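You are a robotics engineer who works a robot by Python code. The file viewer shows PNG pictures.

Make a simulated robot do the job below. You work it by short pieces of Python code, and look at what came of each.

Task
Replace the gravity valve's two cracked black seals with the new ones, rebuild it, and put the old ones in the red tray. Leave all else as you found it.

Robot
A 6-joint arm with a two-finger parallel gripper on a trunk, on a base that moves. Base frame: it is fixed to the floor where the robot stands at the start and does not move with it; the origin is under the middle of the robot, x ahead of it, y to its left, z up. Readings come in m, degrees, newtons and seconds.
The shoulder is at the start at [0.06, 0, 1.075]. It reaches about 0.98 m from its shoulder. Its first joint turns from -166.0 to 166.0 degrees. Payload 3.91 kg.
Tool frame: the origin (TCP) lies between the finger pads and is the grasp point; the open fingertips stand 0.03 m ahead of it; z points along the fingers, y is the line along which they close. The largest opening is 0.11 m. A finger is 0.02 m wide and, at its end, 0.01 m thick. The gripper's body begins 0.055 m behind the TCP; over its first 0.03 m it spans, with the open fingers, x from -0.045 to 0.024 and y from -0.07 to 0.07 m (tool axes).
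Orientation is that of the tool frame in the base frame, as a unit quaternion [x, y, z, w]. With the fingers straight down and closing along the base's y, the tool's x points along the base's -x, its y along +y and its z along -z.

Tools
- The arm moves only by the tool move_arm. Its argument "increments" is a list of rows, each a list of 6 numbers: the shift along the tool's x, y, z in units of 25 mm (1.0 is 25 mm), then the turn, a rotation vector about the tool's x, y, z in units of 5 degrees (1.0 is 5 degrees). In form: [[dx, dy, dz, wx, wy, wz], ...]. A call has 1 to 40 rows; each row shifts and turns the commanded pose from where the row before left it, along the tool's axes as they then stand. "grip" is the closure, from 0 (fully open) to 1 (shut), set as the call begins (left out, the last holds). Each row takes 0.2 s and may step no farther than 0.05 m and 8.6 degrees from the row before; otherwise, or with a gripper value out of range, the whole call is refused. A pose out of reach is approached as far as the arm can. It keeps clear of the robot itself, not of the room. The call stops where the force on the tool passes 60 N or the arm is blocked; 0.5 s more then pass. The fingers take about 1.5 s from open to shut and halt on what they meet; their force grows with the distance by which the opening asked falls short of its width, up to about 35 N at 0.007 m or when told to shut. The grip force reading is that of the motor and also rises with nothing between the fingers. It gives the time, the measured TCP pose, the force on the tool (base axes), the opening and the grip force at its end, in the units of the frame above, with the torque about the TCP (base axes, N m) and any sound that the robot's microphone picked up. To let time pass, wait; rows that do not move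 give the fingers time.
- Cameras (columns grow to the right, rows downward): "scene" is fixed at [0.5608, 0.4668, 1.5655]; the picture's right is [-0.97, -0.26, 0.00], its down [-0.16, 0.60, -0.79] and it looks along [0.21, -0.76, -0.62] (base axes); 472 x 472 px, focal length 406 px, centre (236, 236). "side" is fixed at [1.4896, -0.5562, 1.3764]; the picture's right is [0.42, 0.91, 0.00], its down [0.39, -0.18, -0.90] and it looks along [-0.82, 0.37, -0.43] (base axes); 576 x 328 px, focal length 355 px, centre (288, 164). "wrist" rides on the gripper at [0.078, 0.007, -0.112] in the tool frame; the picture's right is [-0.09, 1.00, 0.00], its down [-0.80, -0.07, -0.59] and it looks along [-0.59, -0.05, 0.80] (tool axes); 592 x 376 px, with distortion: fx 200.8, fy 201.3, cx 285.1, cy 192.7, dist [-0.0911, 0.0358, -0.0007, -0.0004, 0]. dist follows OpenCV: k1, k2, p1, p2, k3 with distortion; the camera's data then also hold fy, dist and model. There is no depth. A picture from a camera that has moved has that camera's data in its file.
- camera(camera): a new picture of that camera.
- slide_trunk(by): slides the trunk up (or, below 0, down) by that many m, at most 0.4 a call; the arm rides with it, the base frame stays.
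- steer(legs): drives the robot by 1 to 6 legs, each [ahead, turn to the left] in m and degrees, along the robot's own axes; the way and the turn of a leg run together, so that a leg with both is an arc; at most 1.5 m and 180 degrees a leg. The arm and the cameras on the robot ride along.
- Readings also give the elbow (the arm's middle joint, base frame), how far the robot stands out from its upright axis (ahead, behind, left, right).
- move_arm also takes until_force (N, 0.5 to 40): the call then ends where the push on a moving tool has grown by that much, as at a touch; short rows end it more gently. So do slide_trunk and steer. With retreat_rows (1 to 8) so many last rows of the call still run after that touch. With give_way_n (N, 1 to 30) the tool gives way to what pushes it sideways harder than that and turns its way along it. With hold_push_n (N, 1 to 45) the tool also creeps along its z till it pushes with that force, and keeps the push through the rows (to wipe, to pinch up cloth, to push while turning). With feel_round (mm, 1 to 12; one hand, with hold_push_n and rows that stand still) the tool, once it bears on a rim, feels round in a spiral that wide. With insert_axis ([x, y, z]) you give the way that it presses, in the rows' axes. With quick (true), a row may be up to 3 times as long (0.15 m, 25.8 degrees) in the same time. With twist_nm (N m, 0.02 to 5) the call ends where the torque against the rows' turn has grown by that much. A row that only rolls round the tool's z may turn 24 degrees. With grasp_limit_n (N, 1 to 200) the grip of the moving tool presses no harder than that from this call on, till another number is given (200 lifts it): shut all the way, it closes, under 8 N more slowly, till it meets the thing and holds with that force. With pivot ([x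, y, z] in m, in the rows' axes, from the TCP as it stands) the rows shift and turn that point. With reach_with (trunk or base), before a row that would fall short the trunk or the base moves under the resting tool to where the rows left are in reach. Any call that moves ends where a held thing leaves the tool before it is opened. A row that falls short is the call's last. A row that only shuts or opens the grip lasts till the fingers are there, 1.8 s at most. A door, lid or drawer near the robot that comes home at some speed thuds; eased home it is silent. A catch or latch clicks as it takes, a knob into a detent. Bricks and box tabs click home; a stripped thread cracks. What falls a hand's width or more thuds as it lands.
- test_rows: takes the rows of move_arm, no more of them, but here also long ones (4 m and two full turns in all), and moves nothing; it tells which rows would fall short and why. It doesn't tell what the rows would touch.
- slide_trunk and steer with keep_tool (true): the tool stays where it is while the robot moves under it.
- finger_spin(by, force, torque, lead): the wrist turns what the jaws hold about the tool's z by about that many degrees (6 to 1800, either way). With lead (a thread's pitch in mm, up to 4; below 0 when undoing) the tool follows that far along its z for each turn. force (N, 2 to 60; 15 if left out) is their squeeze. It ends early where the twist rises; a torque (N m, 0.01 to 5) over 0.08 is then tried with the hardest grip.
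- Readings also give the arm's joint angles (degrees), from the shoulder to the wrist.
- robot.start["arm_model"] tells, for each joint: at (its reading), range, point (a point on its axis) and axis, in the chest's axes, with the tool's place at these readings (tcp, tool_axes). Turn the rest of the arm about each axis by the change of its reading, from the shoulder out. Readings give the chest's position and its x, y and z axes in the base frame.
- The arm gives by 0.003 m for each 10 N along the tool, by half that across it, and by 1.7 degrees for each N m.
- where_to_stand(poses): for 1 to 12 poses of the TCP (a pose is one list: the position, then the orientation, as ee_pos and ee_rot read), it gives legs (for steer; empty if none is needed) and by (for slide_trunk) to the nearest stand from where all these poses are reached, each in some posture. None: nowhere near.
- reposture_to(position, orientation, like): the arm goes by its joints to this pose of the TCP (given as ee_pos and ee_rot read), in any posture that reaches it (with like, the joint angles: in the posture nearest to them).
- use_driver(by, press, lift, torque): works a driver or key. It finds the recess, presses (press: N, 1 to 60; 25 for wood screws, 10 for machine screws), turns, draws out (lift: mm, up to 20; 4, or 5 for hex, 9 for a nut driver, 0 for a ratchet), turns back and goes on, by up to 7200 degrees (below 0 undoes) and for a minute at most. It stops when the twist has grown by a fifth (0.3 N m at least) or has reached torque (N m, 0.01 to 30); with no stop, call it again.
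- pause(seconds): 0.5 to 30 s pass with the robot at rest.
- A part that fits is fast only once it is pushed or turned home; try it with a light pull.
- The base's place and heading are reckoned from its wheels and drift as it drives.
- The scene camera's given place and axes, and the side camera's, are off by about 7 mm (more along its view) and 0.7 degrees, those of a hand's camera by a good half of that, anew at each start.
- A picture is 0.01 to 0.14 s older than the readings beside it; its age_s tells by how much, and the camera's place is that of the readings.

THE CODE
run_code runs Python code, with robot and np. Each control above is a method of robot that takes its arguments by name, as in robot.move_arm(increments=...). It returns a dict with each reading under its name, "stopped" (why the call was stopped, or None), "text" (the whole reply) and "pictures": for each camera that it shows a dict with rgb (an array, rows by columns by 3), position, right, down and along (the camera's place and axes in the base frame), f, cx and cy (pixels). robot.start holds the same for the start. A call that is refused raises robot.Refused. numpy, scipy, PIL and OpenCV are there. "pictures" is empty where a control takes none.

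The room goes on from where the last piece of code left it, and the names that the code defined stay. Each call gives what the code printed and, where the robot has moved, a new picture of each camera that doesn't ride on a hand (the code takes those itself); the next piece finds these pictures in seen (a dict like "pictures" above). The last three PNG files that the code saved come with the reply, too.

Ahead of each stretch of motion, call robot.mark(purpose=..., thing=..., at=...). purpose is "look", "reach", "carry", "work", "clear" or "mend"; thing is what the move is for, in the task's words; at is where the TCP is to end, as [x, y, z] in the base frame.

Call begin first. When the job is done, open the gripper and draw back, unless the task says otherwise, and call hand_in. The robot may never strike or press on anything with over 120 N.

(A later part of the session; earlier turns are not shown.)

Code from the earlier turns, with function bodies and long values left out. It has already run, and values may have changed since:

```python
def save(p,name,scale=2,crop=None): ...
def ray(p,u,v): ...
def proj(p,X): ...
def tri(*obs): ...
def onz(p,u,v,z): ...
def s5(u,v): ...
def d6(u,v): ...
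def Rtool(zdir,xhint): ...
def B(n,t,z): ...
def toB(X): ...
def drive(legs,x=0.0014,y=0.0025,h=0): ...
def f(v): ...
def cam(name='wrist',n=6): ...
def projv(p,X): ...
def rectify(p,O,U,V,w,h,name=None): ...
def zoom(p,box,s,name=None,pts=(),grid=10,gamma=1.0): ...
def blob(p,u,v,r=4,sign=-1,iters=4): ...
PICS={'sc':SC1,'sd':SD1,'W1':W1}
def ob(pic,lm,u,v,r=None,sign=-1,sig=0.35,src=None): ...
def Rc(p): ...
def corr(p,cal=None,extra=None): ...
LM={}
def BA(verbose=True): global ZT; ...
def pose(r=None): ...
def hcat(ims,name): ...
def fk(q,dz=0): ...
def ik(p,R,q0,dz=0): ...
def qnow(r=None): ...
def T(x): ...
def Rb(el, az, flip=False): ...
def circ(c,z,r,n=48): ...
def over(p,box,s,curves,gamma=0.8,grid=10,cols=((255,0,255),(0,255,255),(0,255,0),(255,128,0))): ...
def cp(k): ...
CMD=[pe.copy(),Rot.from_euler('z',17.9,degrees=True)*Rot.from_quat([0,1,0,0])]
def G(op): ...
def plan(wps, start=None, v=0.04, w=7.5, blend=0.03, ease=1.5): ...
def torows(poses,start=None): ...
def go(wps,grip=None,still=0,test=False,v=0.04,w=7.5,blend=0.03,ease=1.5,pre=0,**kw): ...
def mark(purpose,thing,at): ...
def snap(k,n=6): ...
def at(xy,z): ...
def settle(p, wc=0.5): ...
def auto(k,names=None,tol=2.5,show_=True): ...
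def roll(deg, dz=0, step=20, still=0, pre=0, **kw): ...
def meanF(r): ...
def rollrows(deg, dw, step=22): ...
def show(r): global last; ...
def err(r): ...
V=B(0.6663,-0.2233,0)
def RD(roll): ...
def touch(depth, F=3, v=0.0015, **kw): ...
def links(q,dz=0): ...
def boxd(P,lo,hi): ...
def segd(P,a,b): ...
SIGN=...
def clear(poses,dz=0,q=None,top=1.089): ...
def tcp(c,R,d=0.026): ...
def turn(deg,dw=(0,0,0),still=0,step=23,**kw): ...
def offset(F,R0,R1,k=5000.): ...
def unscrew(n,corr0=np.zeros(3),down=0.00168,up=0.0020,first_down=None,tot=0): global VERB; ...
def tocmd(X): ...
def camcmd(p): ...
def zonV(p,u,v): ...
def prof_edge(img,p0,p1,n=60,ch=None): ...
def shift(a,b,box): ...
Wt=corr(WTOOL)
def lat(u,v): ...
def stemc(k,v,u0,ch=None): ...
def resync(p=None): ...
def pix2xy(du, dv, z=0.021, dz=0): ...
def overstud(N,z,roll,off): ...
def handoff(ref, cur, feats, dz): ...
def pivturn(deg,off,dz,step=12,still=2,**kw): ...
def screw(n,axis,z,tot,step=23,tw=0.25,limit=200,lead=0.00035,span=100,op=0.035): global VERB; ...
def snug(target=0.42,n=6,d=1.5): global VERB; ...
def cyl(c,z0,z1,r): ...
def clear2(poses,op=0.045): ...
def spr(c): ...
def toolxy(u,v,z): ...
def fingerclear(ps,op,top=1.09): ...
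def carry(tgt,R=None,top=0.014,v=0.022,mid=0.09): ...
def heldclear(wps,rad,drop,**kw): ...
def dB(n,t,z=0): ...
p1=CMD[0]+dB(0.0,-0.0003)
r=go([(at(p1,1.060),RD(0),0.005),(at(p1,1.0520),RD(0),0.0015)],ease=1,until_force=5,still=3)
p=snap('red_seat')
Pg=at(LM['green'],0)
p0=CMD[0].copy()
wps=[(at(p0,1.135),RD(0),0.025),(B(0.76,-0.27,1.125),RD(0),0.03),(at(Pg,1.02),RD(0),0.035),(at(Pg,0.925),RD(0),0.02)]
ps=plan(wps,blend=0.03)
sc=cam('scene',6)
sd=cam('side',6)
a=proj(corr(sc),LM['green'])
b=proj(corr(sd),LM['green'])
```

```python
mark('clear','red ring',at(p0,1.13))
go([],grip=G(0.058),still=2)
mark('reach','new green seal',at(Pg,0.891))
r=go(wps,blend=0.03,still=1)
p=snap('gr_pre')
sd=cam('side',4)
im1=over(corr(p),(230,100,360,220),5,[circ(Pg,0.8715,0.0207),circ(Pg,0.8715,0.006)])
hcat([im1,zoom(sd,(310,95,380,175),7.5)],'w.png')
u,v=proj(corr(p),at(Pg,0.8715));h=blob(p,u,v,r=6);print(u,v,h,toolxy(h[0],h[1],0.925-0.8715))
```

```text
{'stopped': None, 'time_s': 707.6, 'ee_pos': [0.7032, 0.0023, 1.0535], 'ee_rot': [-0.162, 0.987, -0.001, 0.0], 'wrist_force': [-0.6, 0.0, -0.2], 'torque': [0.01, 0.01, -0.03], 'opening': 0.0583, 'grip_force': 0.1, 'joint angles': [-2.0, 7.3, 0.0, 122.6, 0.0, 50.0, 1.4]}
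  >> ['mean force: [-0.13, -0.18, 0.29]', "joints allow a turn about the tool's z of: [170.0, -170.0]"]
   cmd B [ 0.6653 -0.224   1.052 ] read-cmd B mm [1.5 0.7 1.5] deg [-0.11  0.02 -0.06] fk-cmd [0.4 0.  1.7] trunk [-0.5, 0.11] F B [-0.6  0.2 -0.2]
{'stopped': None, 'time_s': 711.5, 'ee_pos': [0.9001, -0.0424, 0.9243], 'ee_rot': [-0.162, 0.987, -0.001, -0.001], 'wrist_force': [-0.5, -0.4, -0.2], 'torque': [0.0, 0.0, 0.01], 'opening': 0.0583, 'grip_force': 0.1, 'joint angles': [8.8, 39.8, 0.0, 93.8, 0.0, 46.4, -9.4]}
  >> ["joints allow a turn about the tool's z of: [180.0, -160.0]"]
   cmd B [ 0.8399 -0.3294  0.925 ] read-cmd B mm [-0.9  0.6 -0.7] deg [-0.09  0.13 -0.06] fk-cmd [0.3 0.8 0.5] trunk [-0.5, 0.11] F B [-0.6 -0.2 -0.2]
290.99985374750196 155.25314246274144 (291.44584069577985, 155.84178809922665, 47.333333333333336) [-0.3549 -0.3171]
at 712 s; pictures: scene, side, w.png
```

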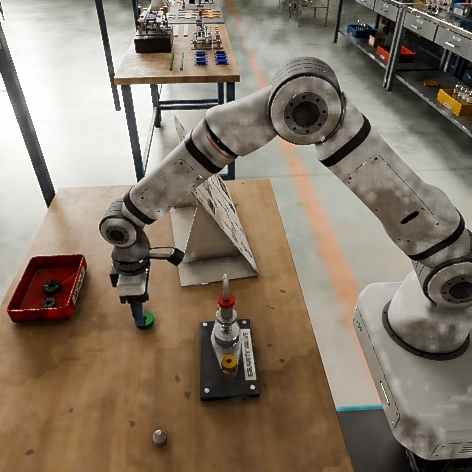

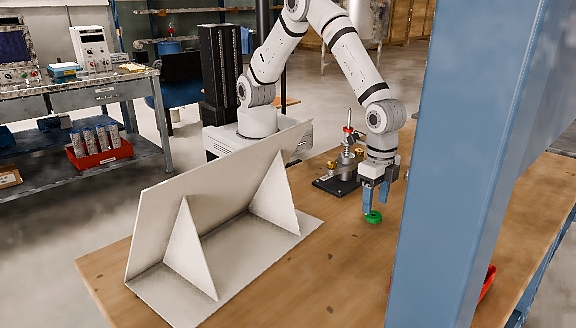

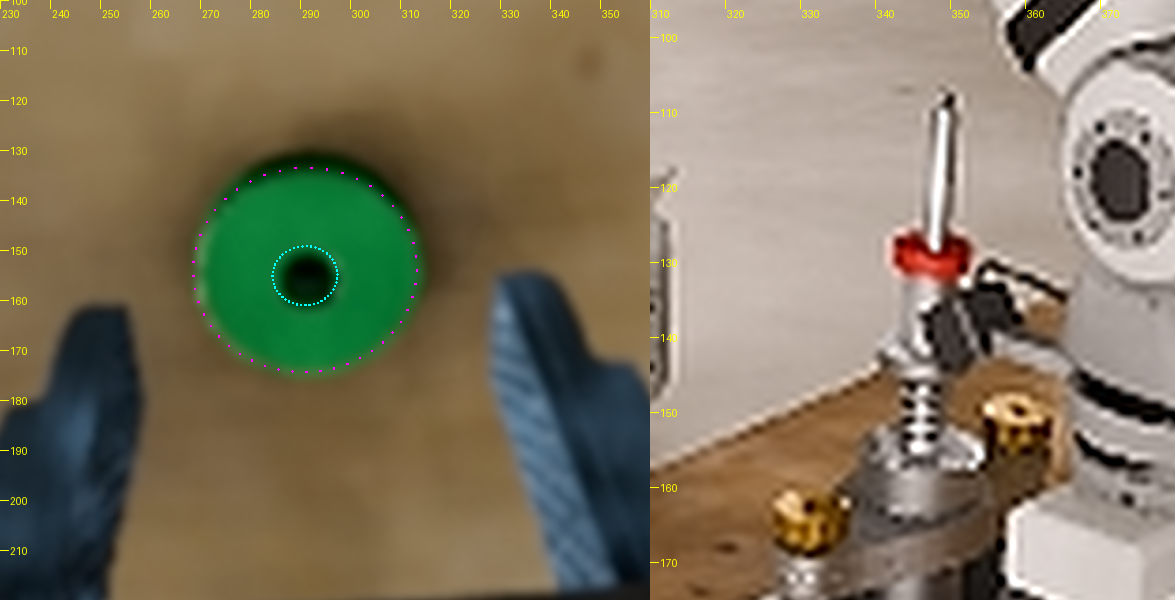

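```python
r=go([(at(Pg+dB(0.0002,-0.0002),0.8908),RD(0))],v=0.008,ease=1,still=1)
r=go([],grip=1.0,still=2,grasp_limit_n=14)
p=snap('gr_g')
print(blob(p,292.5,174.5,r=6))
ims=[]
for k in ['seal_up','gr_g']:
    q=dict(Wt);q['rgb']=PICS[k]['rgb']
    c=np.linspace(0,2*np.pi,48)
    ims.append(over(q,(255,135,330,205),7,[np.c_[0.0207*np.cos(c),0.0207*np.sin(c),np.full(48,0.0193)],np.c_[0.0207*np.cos(c),0.0207*np.sin(c),np.full(48,0.0313)],np.c_[0.0055*np.cos(c),0.0055*np.sin(c),np.full(48,0.0193)]],gamma=0.6))
hcat(ims,'w.png')
```

```text
{'stopped': None, 'time_s': 713.0, 'ee_pos': [0.9009, -0.0419, 0.8923], 'ee_rot': [-0.162, 0.987, -0.001, -0.001], 'wrist_force': [-0.5, 0.7, -0.3], 'torque': [0.01, -0.01, 0.01], 'opening': 0.0583, 'grip_force': 0.0, 'joint angles': [8.8, 42.8, 0.0, 94.4, 0.0, 42.8, -9.4]}
  >> ["joints allow a turn about the tool's z of: [180.0, -160.0]"]
   cmd B [ 0.8401 -0.3296  0.8908] read-cmd B mm [-0.2  1.1  1.5] deg [-0.09  0.13 -0.06] fk-cmd [-0.4  1.1  1.3] trunk [-0.5, 0.11] F B [-0.2  0.8 -0.3]
{'stopped': None, 'time_s': 714.8, 'ee_pos': [0.901, -0.0418, 0.8925], 'ee_rot': [-0.162, 0.987, -0.001, -0.001], 'wrist_force': [-0.4, 0.0, 0.4], 'torque': [0.03, -0.03, 0.01], 'opening': 0.0401, 'grip_force': 13.0, 'joint angles': [8.8, 42.8, 0.0, 94.3, 0.0, 42.9, -9.4]}
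  >> ['mean force: [-0.32, 0.07, -0.19]', "joints allow a turn about the tool's z of: [180.0, -160.0]"]
   cmd B [ 0.8401 -0.3296  0.8908] read-cmd B mm [-0.1  1.1  1.7] deg [-0.09  0.13 -0.06] fk-cmd [0.1 1.  1.8] trunk [-0.5, 0.11] F B [-0.4  0.1  0.4]
(292.60798585363074, 175.76799383948435, 28.444444444444446)
at 715 s; pictures: scene, side, w.png
```

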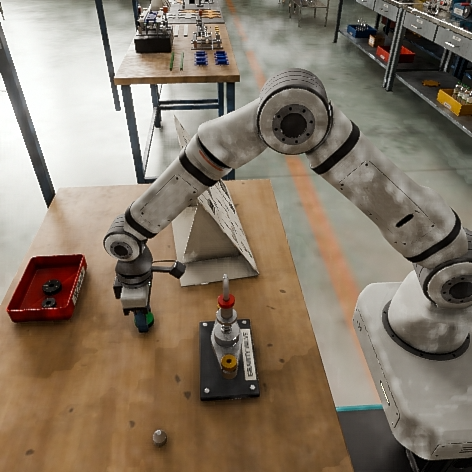

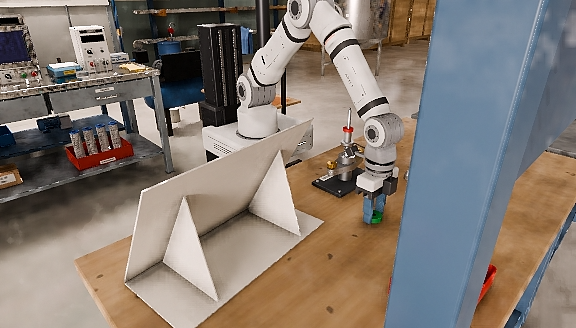

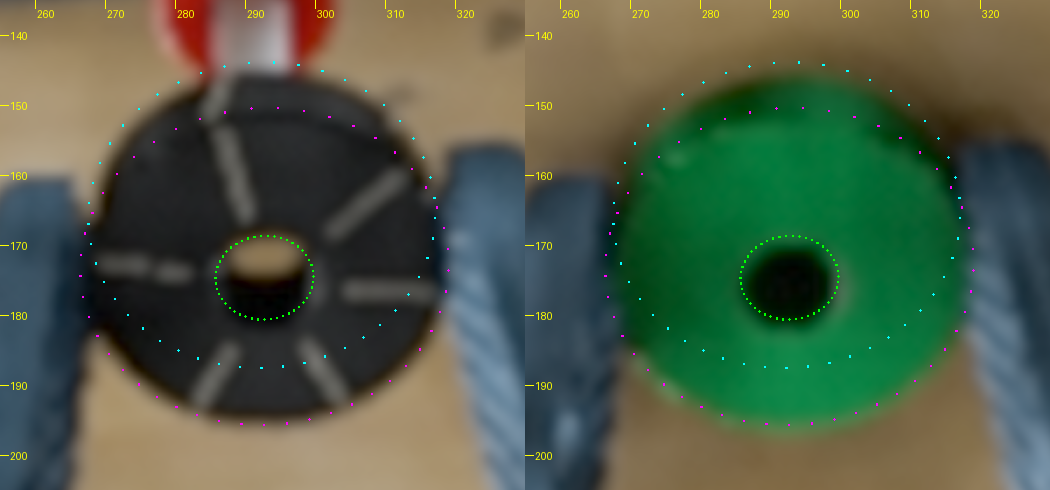

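```python
xg=toolxy(292.6,176.0,0.021);print(xg,toolxy(292.5,174.6,0.0205))
tgt=at(V,1.135)+dB(xg[0]/1000-0.0008,-0.0002)
wps=carry(tgt)
hc=heldclear(wps,0.021,0.033,blend=0.04);print(hc)
clear(plan(wps,blend=0.04,ease=2.5))
assert min(hc)>9
mark('carry','new green seal',at(V,1.064))
r=go(wps,blend=0.04,ease=2.5,still=2)
p=snap('gr_over')
ref=PICS['seal_up']
print('nuts',shift(ref,p,(234,106,260,132)),shift(ref,p,(321,98,347,124)),'boss',shift(ref,p,(272,98,308,122)),'red',shift(ref,p,(274,118,306,143)))
hcat([zoom(PICS[k],(235,85,345,200),5) for k in ['seal_up','gr_over']],'w.png')
sc=cam('scene',6);sd=cam('side',6)
X=at(V,1.10)
a=proj(corr(sc),X);b=proj(corr(sd),X)
hcat([zoom(sc,(int(a[0])-25,int(a[1])-25,int(a[0])+25,int(a[1])+35),10),zoom(sd,(int(b[0])-25,int(b[1])-25,int(b[0])+25,int(b[1])+35),10)],'s.png')
```

```text
[-2.1618 -0.2415] [-0.547  -0.2276]
(np.float64(12.0), np.float64(18.2))
  n 22 stem mm {'upper': 193, 'fore': 102, 'wrist': 140, 'body': 95, 'box': 102, 'cam': 67} sign 78 body ikerr 0 qmin [ -2.   1.  94.  -0.  43. -10.] qmax [  9.  43. 116.  -0.  66.   1.] dq [1. 3. 3. 0. 3. 2.]
{'stopped': None, 'time_s': 719.7, 'ee_pos': [0.7005, 0.0014, 1.1362], 'ee_rot': [-0.162, 0.987, -0.001, -0.001], 'wrist_force': [0.0, 0.1, -0.5], 'torque': [0.03, -0.01, 0.04], 'opening': 0.0399, 'grip_force': 12.2, 'joint angles': [-2.1, 1.3, 0.0, 115.4, 0.0, 63.3, 1.5]}
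  >> ['mean force: [0.37, 0.38, -0.25]', "joints allow a turn about the tool's z of: [170.0, -170.0]"]
   cmd B [ 0.6633 -0.2235  1.135 ] read-cmd B mm [0.6 0.2 1.2] deg [-0.09  0.13 -0.06] fk-cmd [-0.   0.1  1.7] trunk [-0.5, 0.11] F B [ 0.   0.1 -0.5]
nuts (0.15, 2.18, 0.91) (0.05, 1.63, 0.93) boss (0.64, 1.52, 0.54) red (0.06, 1.36, 0.87)
at 720 s; pictures: scene, side, w.png, s.png
```

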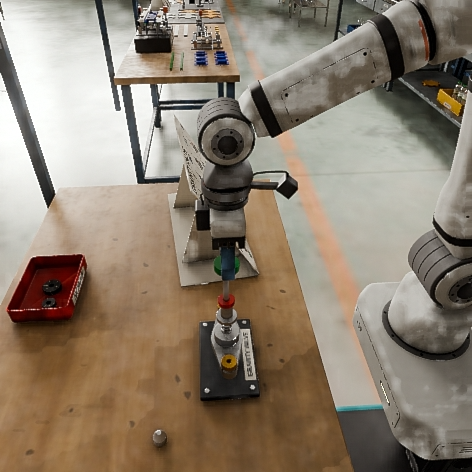

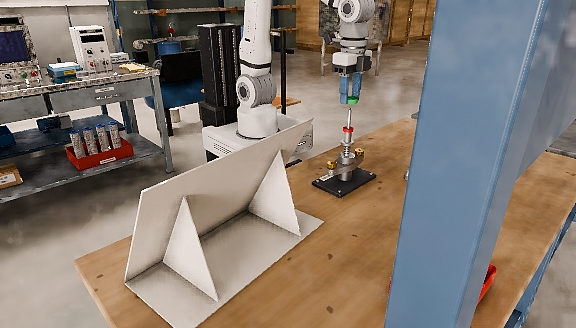

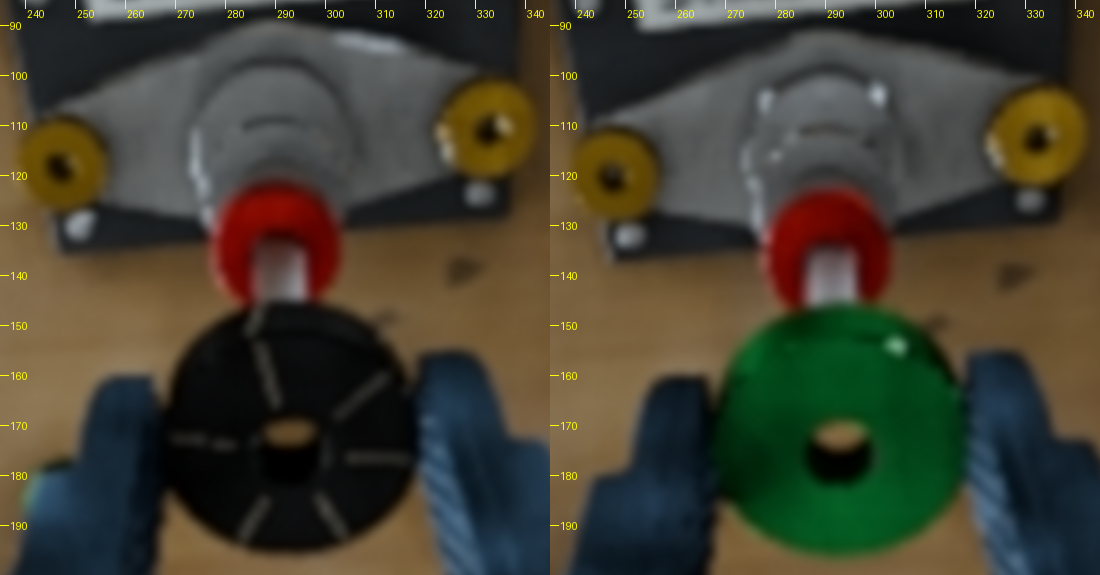

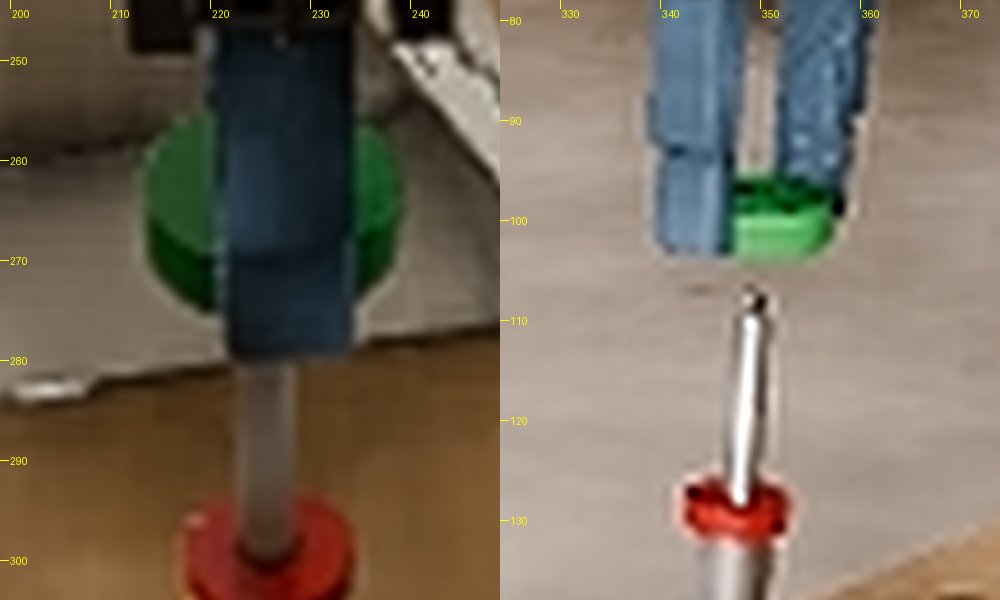

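```python
im=sc['rgb']
gch=im[...,1]-im[...,0]
for v in [262,263,264,265,266]:
    print(v,np.round(gch[v,210:217]),np.round(gch[v,236:243]))
for v in [282,285,288,291]:
    print(v,np.round(im[v,219:232].mean(1)))
C=corr(sc)
print(proj(C,at(V,1.115)),proj(C,at(V,1.06)),proj(C,at(V,1.031)),proj(C,at(V,1.115)+dB(0.001,0)))
o=[over(C,(205,250,245,310),10,[circ(V,1.1155,0.0203),circ(V,1.031,0.0148)]),over(corr(sd),(330,85,370,145),10,[circ(V,1.1155,0.0203),circ(V,1.1035,0.0203),circ(V,1.031,0.0148)])]
hcat(o,'s.png')
print(shift(PICS['gr_g'],p,(280,165,305,188)))
```

```text
262 [-8. -8. -4.  9. 26. 37. 40.] [62. 63. 48. 21.  0. -8. -9.]
263 [-9. -9. -5.  7. 25. 36. 40.] [61. 63. 50. 23.  1. -8. -9.]
264 [-10. -10.  -6.   6.  23.  35.  39.] [ 60.  63.  50.  23.   0.  -9. -10.]
265 [-11. -11.  -8.   4.  21.  33.  38.] [ 60.  63.  48.  21.  -1.  -9. -10.]
266 [-12. -12.  -8.   2.  19.  32.  37.] [ 57.  59.  43.  16.  -3. -10. -10.]
282 [35. 36. 46. 50. 66. 62. 55. 56. 67. 87. 60. 57. 59.]
285 [53. 53. 55. 58. 68. 67. 68. 68. 78. 87. 61. 60. 62.]
288 [55. 54. 53. 53. 80. 76. 76. 77. 79. 81. 62. 60. 61.]
291 [62. 63. 63. 63. 85. 78. 76. 76. 76. 73. 65. 63. 61.]
[224.5334 262.8801] [225.0927 286.9727] [225.3659 298.74  ] [223.9142 262.9122]
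(0.3, 2.43, 0.5)
at 720 s; pictures: s.png
```

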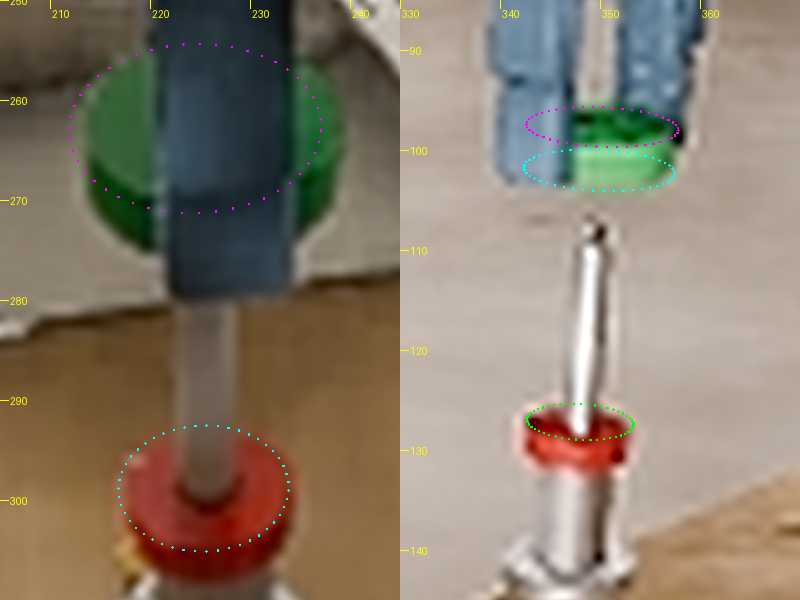

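```python
p1=CMD[0]+dB(0.0017,0)
r=go([(at(p1,1.128),RD(0),0.004),(at(p1,1.098),RD(0),0.0025)],ease=0,until_force=4,still=3)
p=snap('gr_in')
print(toB(meanF(r)))
hcat([zoom(PICS[k],(250,130,335,210),6) for k in ['seal_on','gr_in']],'w.png')
```

```text
{'stopped': None, 'time_s': 723.3, 'ee_pos': [0.7016, 0.0023, 1.0986], 'ee_rot': [-0.162, 0.987, -0.001, -0.001], 'wrist_force': [0.9, 0.1, -0.7], 'torque': [0.0, -0.02, 0.03], 'opening': 0.0399, 'grip_force': 13.6, 'joint angles': [-2.2, 3.8, 0.0, 118.8, 0.0, 57.4, 1.6]}
  >> ['mean force: [0.48, -0.37, 0.26]', "joints allow a turn about the tool's z of: [170.0, -170.0]"]
   cmd B [ 0.665  -0.2235  1.098 ] read-cmd B mm [0.3 0.7 0.6] deg [-0.09  0.13 -0.06] fk-cmd [0.2 0.9 1.2] trunk [-0.5, 0.11] F B [ 0.9 -0.2 -0.7]
[ 0.336  -0.5044  0.26  ]
at 723 s; pictures: scene, side, w.png
```

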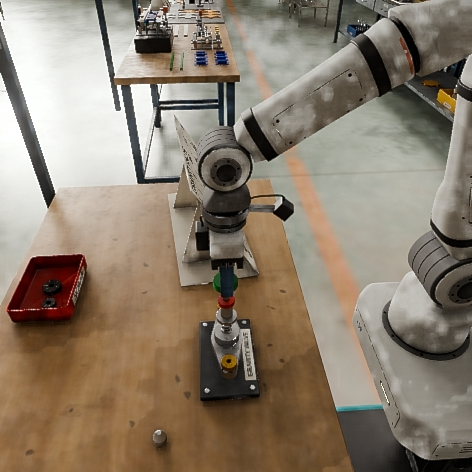

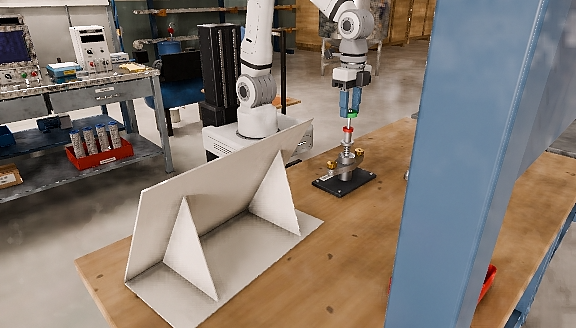

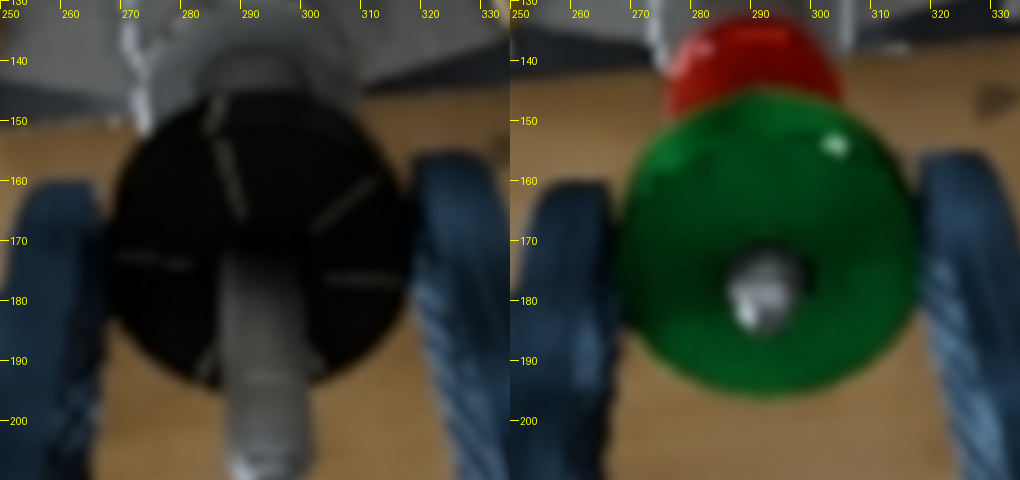

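```python
p1=CMD[0]+dB(0.0001,-0.0005)
r=go([(at(p1,1.070),RD(0),0.005),(at(p1,1.0605),RD(0),0.0015)],ease=1,until_force=4,still=3)
p=snap('gr_seat')
print(toB(meanF(r)))
sd=cam('side',4);sc=cam('scene',4)
hcat([zoom(PICS[k],(250,130,335,210),5) for k in ['seal_on','gr_seat']],'w.png')
hcat([zoom(sd,(325,100,370,160),10),zoom(sc,(203,275,248,335),10)],'s.png')
```

```text
{'stopped': "stopped in row 14: the force on the tool changed by as much as was asked; the commanded pose now lies on the row's line, as far along as the tool got", 'time_s': 726.6, 'ee_pos': [0.7002, 0.002, 1.0629], 'ee_rot': [-0.162, 0.987, -0.001, -0.001], 'wrist_force': [0.0, -0.9, 0.3], 'torque': [-0.02, 0.02, 0.0], 'opening': 0.0399, 'grip_force': 13.0, 'joint angles': [-2.1, 6.4, 0.0, 121.9, 0.0, 51.7, 1.5]}
  >> ["joints allow a turn about the tool's z of: [170.0, -170.0]", "stopped in row 14: the force on the tool changed by as much as was asked; the commanded pose now lies on the row's line, as far along as the tool got"]
   cmd B [ 0.6651 -0.224   1.0605] read-cmd B mm [-1.3  1.4  2.4] deg [-0.09  0.13 -0.06] fk-cmd [-0.3  0.7  3.2] trunk [-0.5, 0.11] F B [-0.3 -0.9  0.3]
   !! STOPPED: CMD reset to reading
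[-0.2886 -0.8525  0.3   ]
at 727 s; pictures: scene, side, w.png, s.png
```

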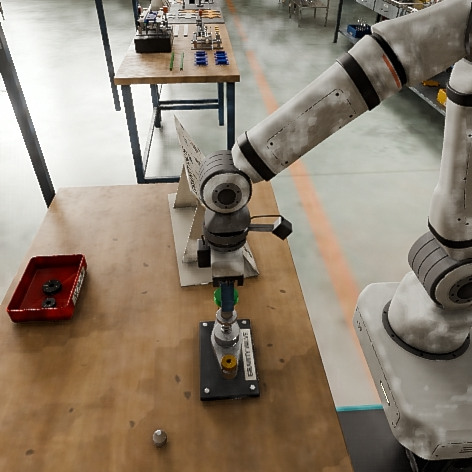

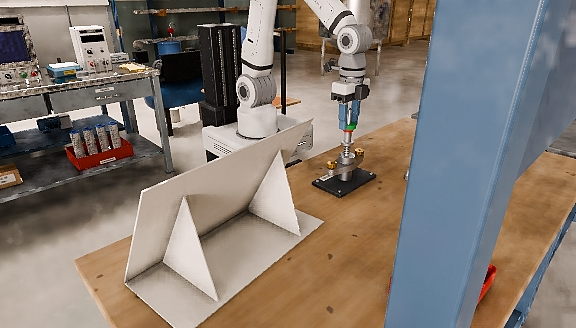

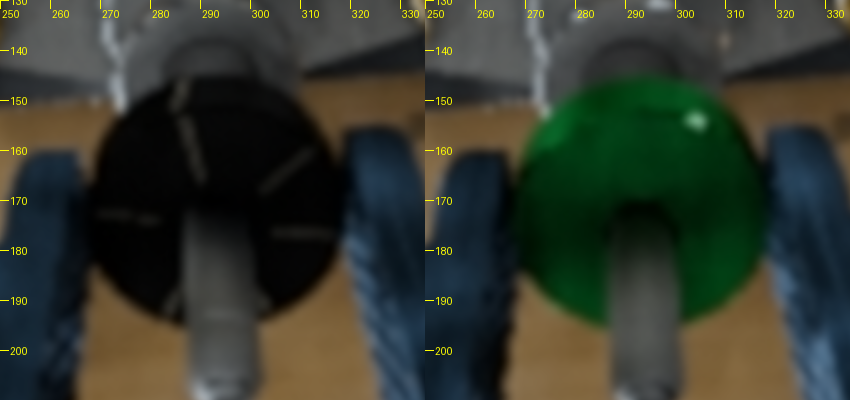

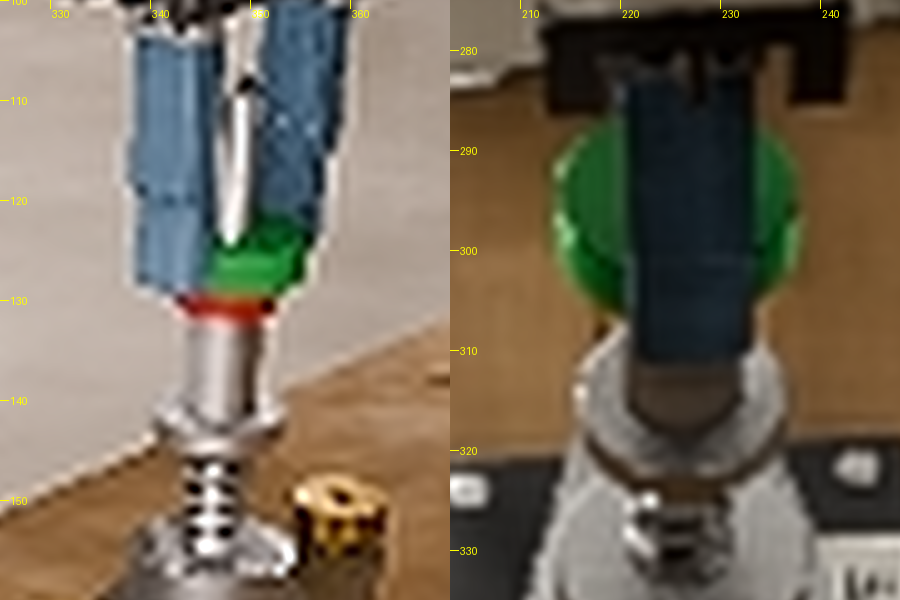

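```python
CMD[:]=[at(p1,1.0625),RD(0)]
Pbell=B(0.7888,0.0258,0)
p0=CMD[0].copy()
wps=[(at(p0,1.145),RD(0),0.025),(B(0.72,-0.125,1.135),RD(0),0.035),(at(Pbell,1.0),RD(0),0.035),(at(Pbell,0.93),RD(0),0.02)]
ps=plan(wps,blend=0.03);clear(ps)
fc=fingerclear(plan([(w[0],w[1],0.004) for w in wps],blend=0.03),0.072);print(fc)
assert fc>12
mark('clear','new green seal',at(p0,1.14))
go([],grip=G(0.072),still=2)
mark('reach','bell',at(Pbell,0.894))
r=go(wps,blend=0.03,still=1)
p=snap('be_pre')
sd=cam('side',4)
im1=over(corr(p),(230,100,360,220),5,[circ(Pbell,0.8834,0.027),circ(Pbell,0.862,0.006)])
hcat([im1,zoom(sd,(310,95,380,175),7.5)],'w.png')
hcat([zoom(PICS[k],(240,125,345,220),3.6) for k in ['bell_on','bell_up','bell_bench']],'r.png')
```

```text
n 17 stem mm {'upper': 228, 'fore': 126, 'wrist': 77, 'body': 32, 'box': 43, 'cam': 83} sign 143 body ikerr 0 qmin [-27.   2.  92.  -0.  47.   1.] qmax [ -2.  40. 121.  -0.  65.  26.] dq [4. 4. 4. 0. 4. 4.]
18.1
{'stopped': None, 'time_s': 727.6, 'ee_pos': [0.7003, 0.002, 1.0627], 'ee_rot': [-0.162, 0.987, -0.001, -0.001], 'wrist_force': [0.4, 0.4, -0.5], 'torque': [0.0, 0.03, 0.03], 'opening': 0.072, 'grip_force': 0.1, 'joint angles': [-2.1, 6.4, 0.0, 121.9, 0.0, 51.7, 1.5]}
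  >> ['mean force: [0.03, 0.11, -0.1]', "joints allow a turn about the tool's z of: [170.0, -170.0]"]
   cmd B [ 0.6651 -0.224   1.0625] read-cmd B mm [-1.2  1.4  0.2] deg [-0.09  0.13 -0.06] fk-cmd [-0.3  0.7  1.2] trunk [-0.5, 0.11] F B [ 0.5  0.3 -0.5]
{'stopped': None, 'time_s': 731.4, 'ee_pos': [0.7391, 0.2785, 0.9299], 'ee_rot': [-0.162, 0.987, -0.001, -0.001], 'wrist_force': [0.4, 0.3, 0.5], 'torque': [-0.02, -0.01, 0.01], 'opening': 0.072, 'grip_force': 0.1, 'joint angles': [-27.2, 39.7, 0.0, 93.1, 0.0, 47.2, 26.6]}
  >> ["joints allow a turn about the tool's z of: [140.0, -200.0]"]
   cmd B [0.7888 0.0258 0.93  ] read-cmd B mm [ 0.6  1.  -0.1] deg [-0.09  0.13 -0.06] fk-cmd [0.9 0.8 0.2] trunk [-0.5, 0.11] F B [0.5 0.2 0.5]
at 731 s; pictures: scene, side, w.png, r.png
```

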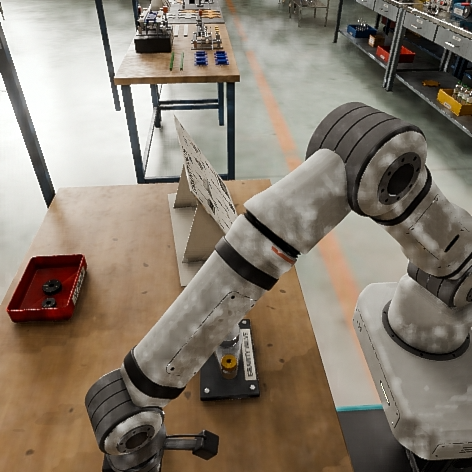

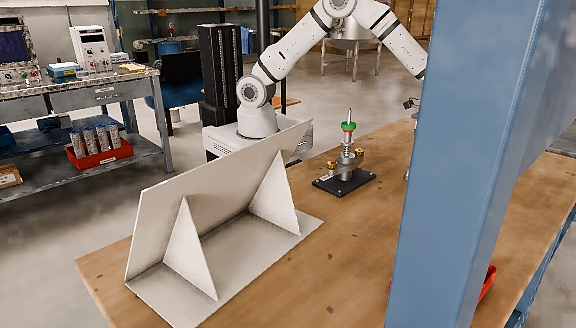

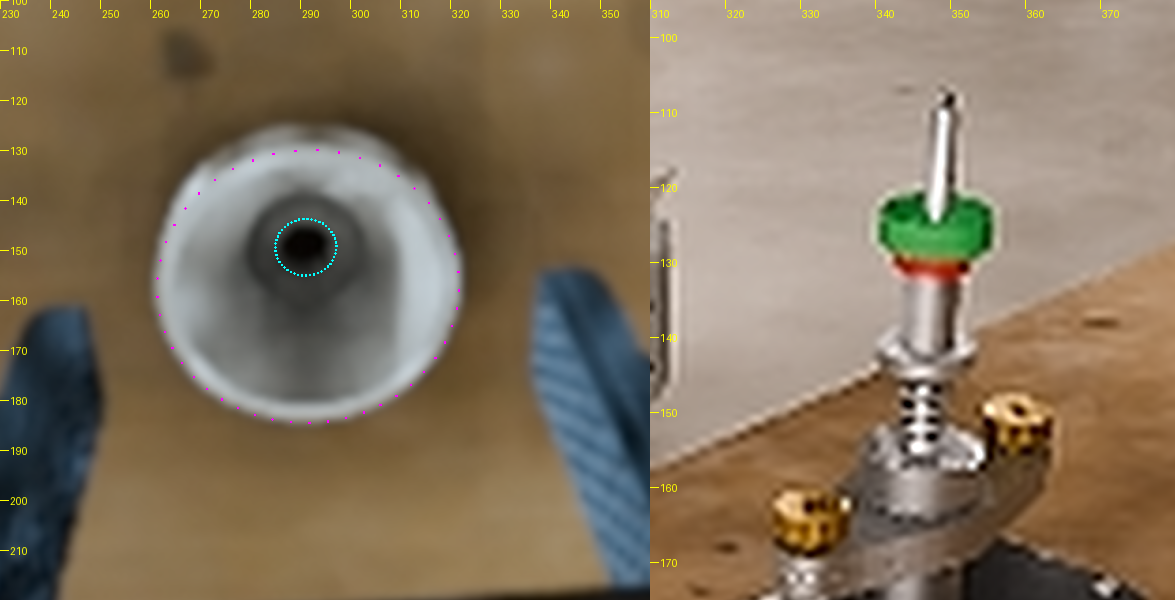

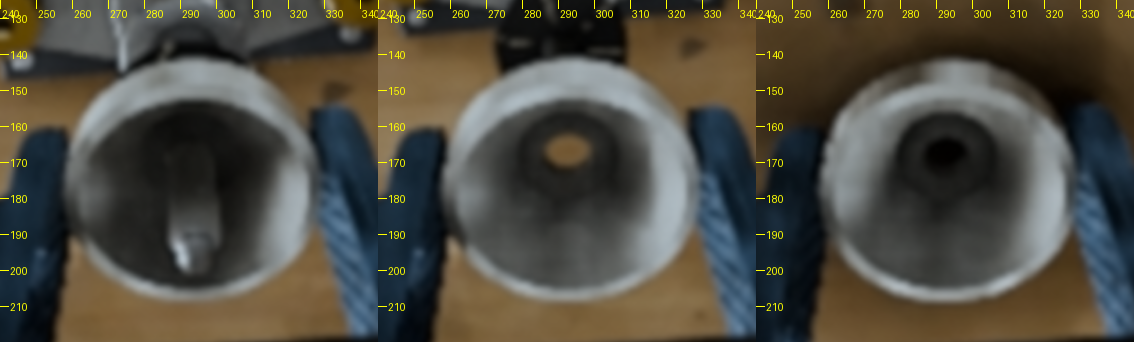

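```python
h=blob(p,291,149,r=6);h0=blob(PICS['bell_bench'],292.5,167,r=6)
print(h,h0,toolxy(h[0],h[1],0.93-0.862),toolxy(h0[0],h0[1],0.894-0.862))
r=go([(at(Pbell+dB(0,-0.0006),0.8935),RD(0))],v=0.008,ease=1,still=1)
r=go([],grip=1.0,still=2,grasp_limit_n=16)
p=snap('be_g')
print(shift(PICS['bell_bench'],p,(265,145,320,212)),blob(p,292.5,167,r=6))
hcat([zoom(PICS[k],(245,130,340,215),5.5) for k in ['bell_bench','be_g']],'w.png')
```

```text
(290.70368235693473, 149.49285027297674, 43.27777777777778) (292.38106348023433, 167.75171064665827, 29.055555555555557) [-0.527  -0.7379] [-0.8541 -0.0438]
{'stopped': None, 'time_s': 732.9, 'ee_pos': [0.7383, 0.2779, 0.8931], 'ee_rot': [-0.162, 0.987, -0.001, -0.001], 'wrist_force': [0.0, -0.7, 0.1], 'torque': [0.01, -0.01, 0.0], 'opening': 0.072, 'grip_force': 0.1, 'joint angles': [-27.1, 42.9, 0.0, 93.8, 0.0, 43.4, 26.5]}
  >> ["joints allow a turn about the tool's z of: [140.0, -200.0]"]
   cmd B [0.7888 0.0252 0.8935] read-cmd B mm [-0.4  1.3 -0.4] deg [-0.09  0.13 -0.06] fk-cmd [0.6 0.1 0.6] trunk [-0.5, 0.11] F B [-0.2 -0.7  0.1]
{'stopped': None, 'time_s': 734.7, 'ee_pos': [0.7385, 0.2777, 0.8933], 'ee_rot': [-0.162, 0.987, -0.002, -0.001], 'wrist_force': [-0.1, -0.1, 1.5], 'torque': [-0.05, -0.01, 0.0], 'opening': 0.0533, 'grip_force': 13.0, 'joint angles': [-27.1, 42.9, 0.0, 93.7, -0.1, 43.6, 26.5]}
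  >> ['mean force: [-0.09, -0.13, 0.16]', "joints allow a turn about the tool's z of: [140.0, -200.0]"]
   cmd B [0.7888 0.0252 0.8935] read-cmd B mm [-0.3  1.1 -0.2] deg [-0.21  0.15 -0.06] fk-cmd [ 0.7 -0.1  1.2] trunk [-0.5, 0.11] F B [-0.1 -0.1  1.5]
(-0.05, -0.78, 0.93) (292.3977346856096, 167.28286731533808, 31.75)
at 735 s; pictures: scene, side, w.png
```

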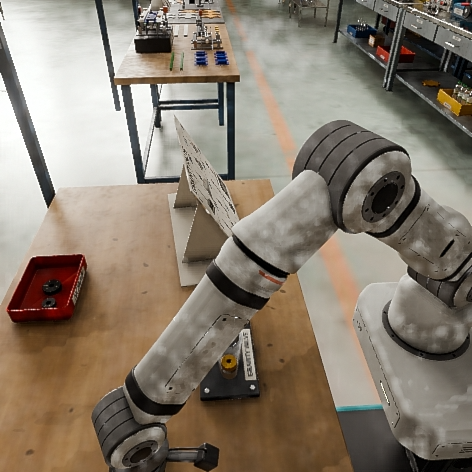

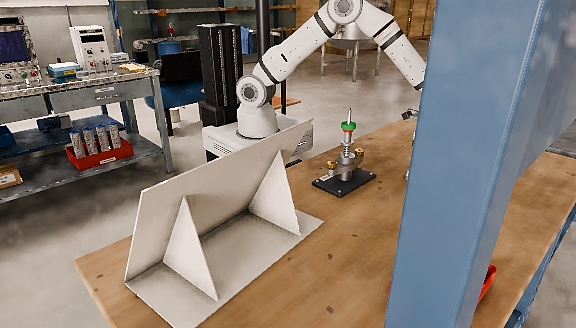

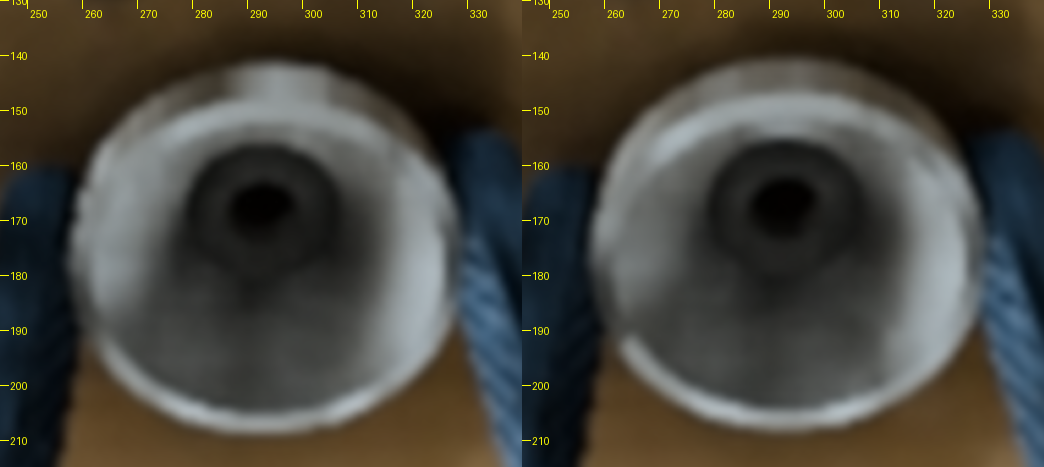

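```python
tgt=at(V,1.14)+dB(0.0,-0.0004)
wps=carry(tgt,top=0.012)
wps[1]=(at(wps[1][0]+dB(0.01,0.02),1.12),)+wps[1][1:]
hc=heldclear(wps,0.028,0.035,blend=0.04);print(hc)
clear(plan(wps,blend=0.04,ease=2.5))
assert min(hc)>9
mark('carry','bell',at(V,1.079))
r=go(wps,blend=0.04,ease=2.5,still=2)
p=snap('be_over')
ref=PICS['bell_up']
print('part',shift(ref,p,(265,150,320,212)),shift(ref,p,(280,157,305,178)))
print('nuts',shift(ref,p,(234,105,260,131)),shift(ref,p,(321,97,347,123)),'boss',shift(ref,p,(272,90,308,118)))
hcat([zoom(PICS[k],(235,85,345,215),4.5) for k in ['bell_up','be_over']],'w.png')
sc=cam('scene',6);sd=cam('side',6)
o=[over(corr(sc),(200,240,250,310),10,[circ(V,1.130,0.027),circ(V,1.043,0.0203)]),over(corr(sd),(330,80,370,150),10,[circ(V,1.130,0.027),circ(V,1.043,0.0203)])]
hcat(o,'s.png')
```

```text
(np.float64(15.0), np.float64(21.7))
  n 24 stem mm {'upper': 221, 'fore': 177, 'wrist': 145, 'body': 99, 'box': 107, 'cam': 147} sign 161 body ikerr 0 qmin [-27.   2.  94.  -0.  44.   1.] qmax [ -2.  42. 115.  -0.  66.  26.] dq [2. 3. 2. 0. 2. 2.]
{'stopped': None, 'time_s': 740.0, 'ee_pos': [0.7016, 0.003, 1.1404], 'ee_rot': [-0.162, 0.987, -0.002, -0.001], 'wrist_force': [-0.4, 0.2, -1.3], 'torque': [0.01, -0.01, 0.02], 'opening': 0.0533, 'grip_force': 13.0, 'joint angles': [-2.2, 1.6, 0.0, 114.4, -0.1, 64.1, 1.6]}
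  >> ['mean force: [-0.03, -0.04, -0.16]', "joints allow a turn about the tool's z of: [170.0, -170.0]"]
   cmd B [ 0.6663 -0.2237  1.14  ] read-cmd B mm [-0.8  1.6  0.4] deg [-0.21  0.15 -0.06] fk-cmd [0.3 0.8 0.7] trunk [-0.5, 0.11] F B [-0.3  0.3 -1.3]
part (-0.1, -0.61, 0.88) (0.14, -0.51, 0.9)
nuts (0.28, 0.23, 0.83) (0.17, 0.13, 0.96) boss (-0.05, 0.26, 0.81)
at 740 s; pictures: scene, side, w.png, s.png
```

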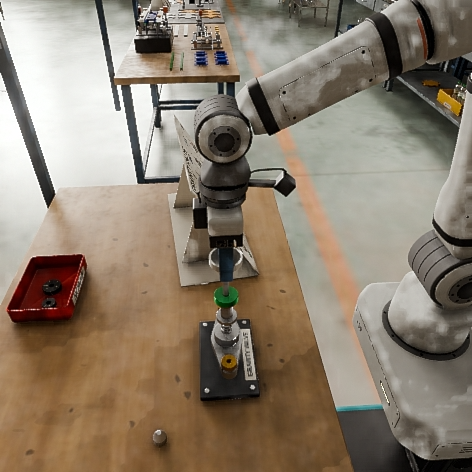

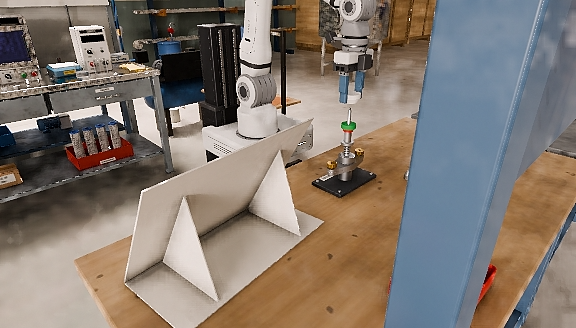

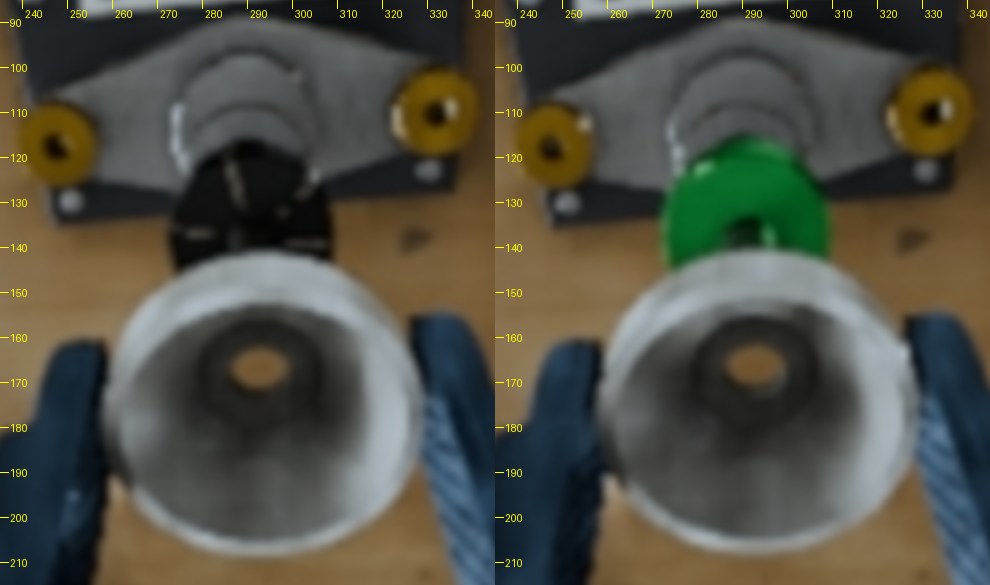

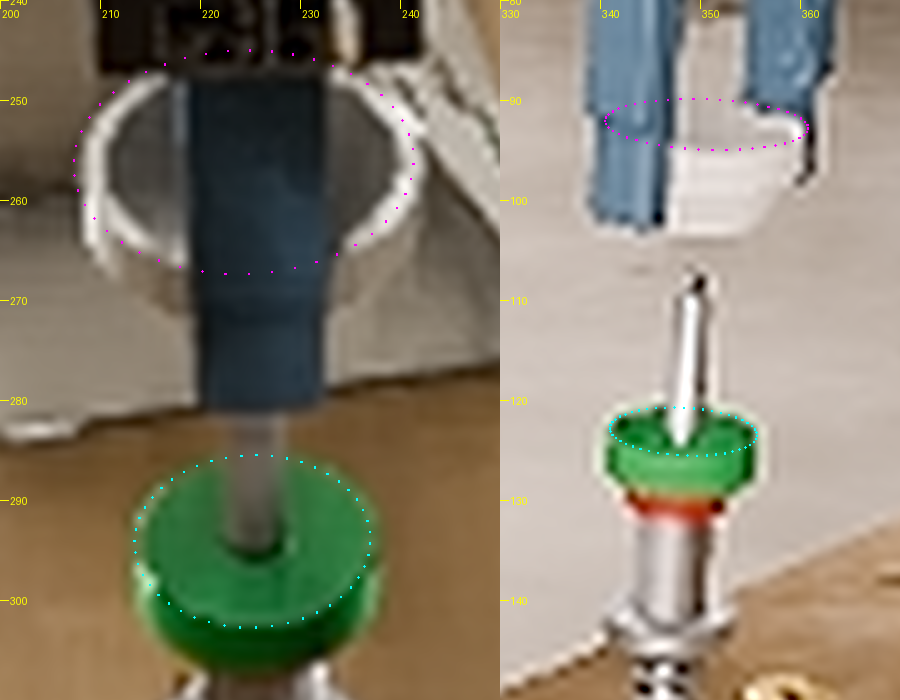

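```python
p1=CMD[0]+dB(0.0006,0)
r=go([(at(p1,1.131),RD(0),0.004),(at(p1,1.105),RD(0),0.0025)],ease=0,until_force=4,still=3)
p=snap('be_in')
print(toB(meanF(r)))
hcat([zoom(PICS[k],(245,130,340,215),5.5) for k in ['bell_on','be_in']],'w.png')
```

```text
{'stopped': None, 'time_s': 743.4, 'ee_pos': [0.7026, 0.0036, 1.1052], 'ee_rot': [-0.162, 0.987, -0.002, -0.001], 'wrist_force': [-0.1, 0.0, -0.6], 'torque': [-0.02, 0.04, 0.01], 'opening': 0.0533, 'grip_force': 13.5, 'joint angles': [-2.2, 3.6, 0.0, 117.9, -0.1, 58.6, 1.6]}
  >> ['mean force: [0.16, -0.32, -0.27]', "joints allow a turn about the tool's z of: [170.0, -170.0]"]
   cmd B [ 0.6669 -0.2237  1.105 ] read-cmd B mm [-0.2  1.8  0.2] deg [-0.21  0.15 -0.06] fk-cmd [-0.3  0.8  0.8] trunk [-0.5, 0.11] F B [-0.1  0.  -0.6]
[ 0.049  -0.3544 -0.27  ]
at 743 s; pictures: scene, side, w.png
```

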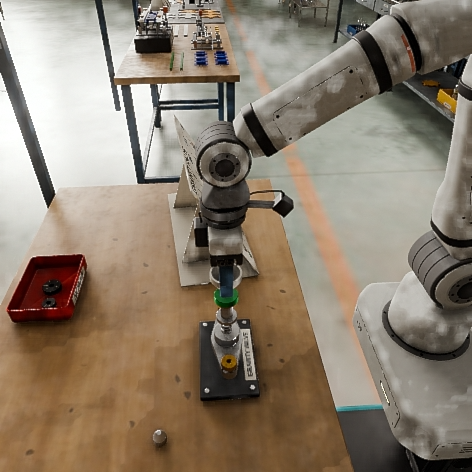

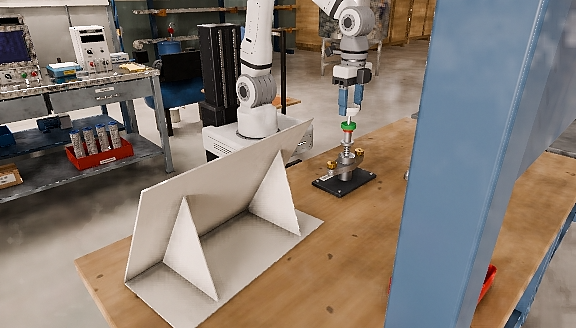

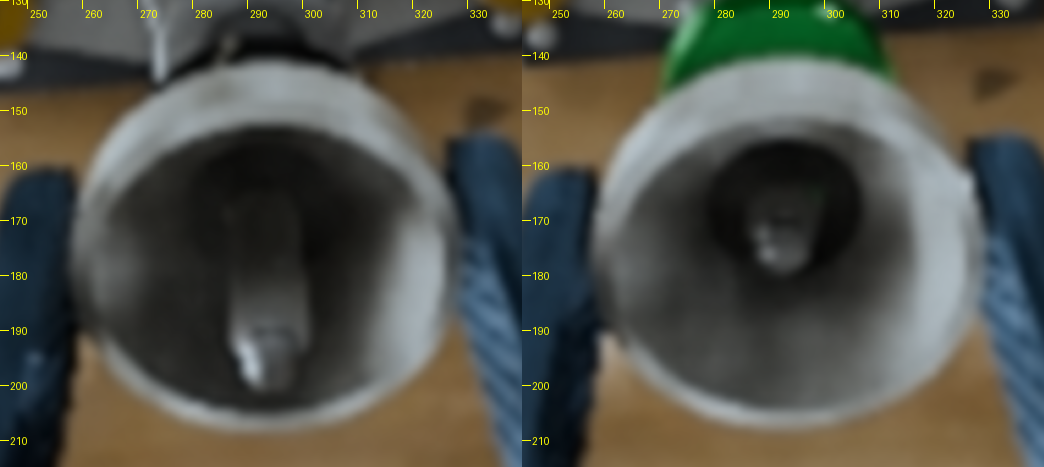

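```python
p1=CMD[0]+dB(0.0,-0.0004)
r=go([(at(p1,1.084),RD(0),0.005),(at(p1,1.0755),RD(0),0.0015)],ease=1,until_force=4,still=3)
p=snap('be_seat')
print(toB(meanF(r)))
sd=cam('side',4);sc=cam('scene',4)
hcat([zoom(PICS[k],(245,125,340,215),5.5) for k in ['bell_on','be_seat']],'w.png')
hcat([zoom(sd,(325,95,370,155),10),zoom(PICS['W7'],(255,140,330,215),8),],'s.png')
hcat([zoom(PICS[k],(255,130,330,215),6) for k in ['tipfree','W6']],'r.png')
```

```text
{'stopped': "stopped in row 11: the force on the tool changed by as much as was asked; the commanded pose now lies on the row's line, as far along as the tool got", 'time_s': 746.1, 'ee_pos': [0.7026, 0.0022, 1.0792], 'ee_rot': [-0.162, 0.987, -0.002, -0.001], 'wrist_force': [-0.4, 0.7, 0.7], 'torque': [-0.03, 0.01, -0.01], 'opening': 0.0533, 'grip_force': 12.7, 'joint angles': [-2.1, 5.5, 0.0, 120.2, -0.1, 54.4, 1.6]}
  >> ["joints allow a turn about the tool's z of: [170.0, -170.0]", "stopped in row 11: the force on the tool changed by as much as was asked; the commanded pose now lies on the row's line, as far along as the tool got"]
   cmd B [ 0.6669 -0.2241  1.0755] read-cmd B mm [-0.7  0.9  3.7] deg [-0.21  0.15 -0.06] fk-cmd [0.2 0.5 3.9] trunk [-0.5, 0.11] F B [-0.2  0.8  0.7]
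   !! STOPPED: CMD reset to reading
[-0.1545  0.7913  0.7   ]
at 746 s; pictures: scene, side, w.png, s.png, r.png
```

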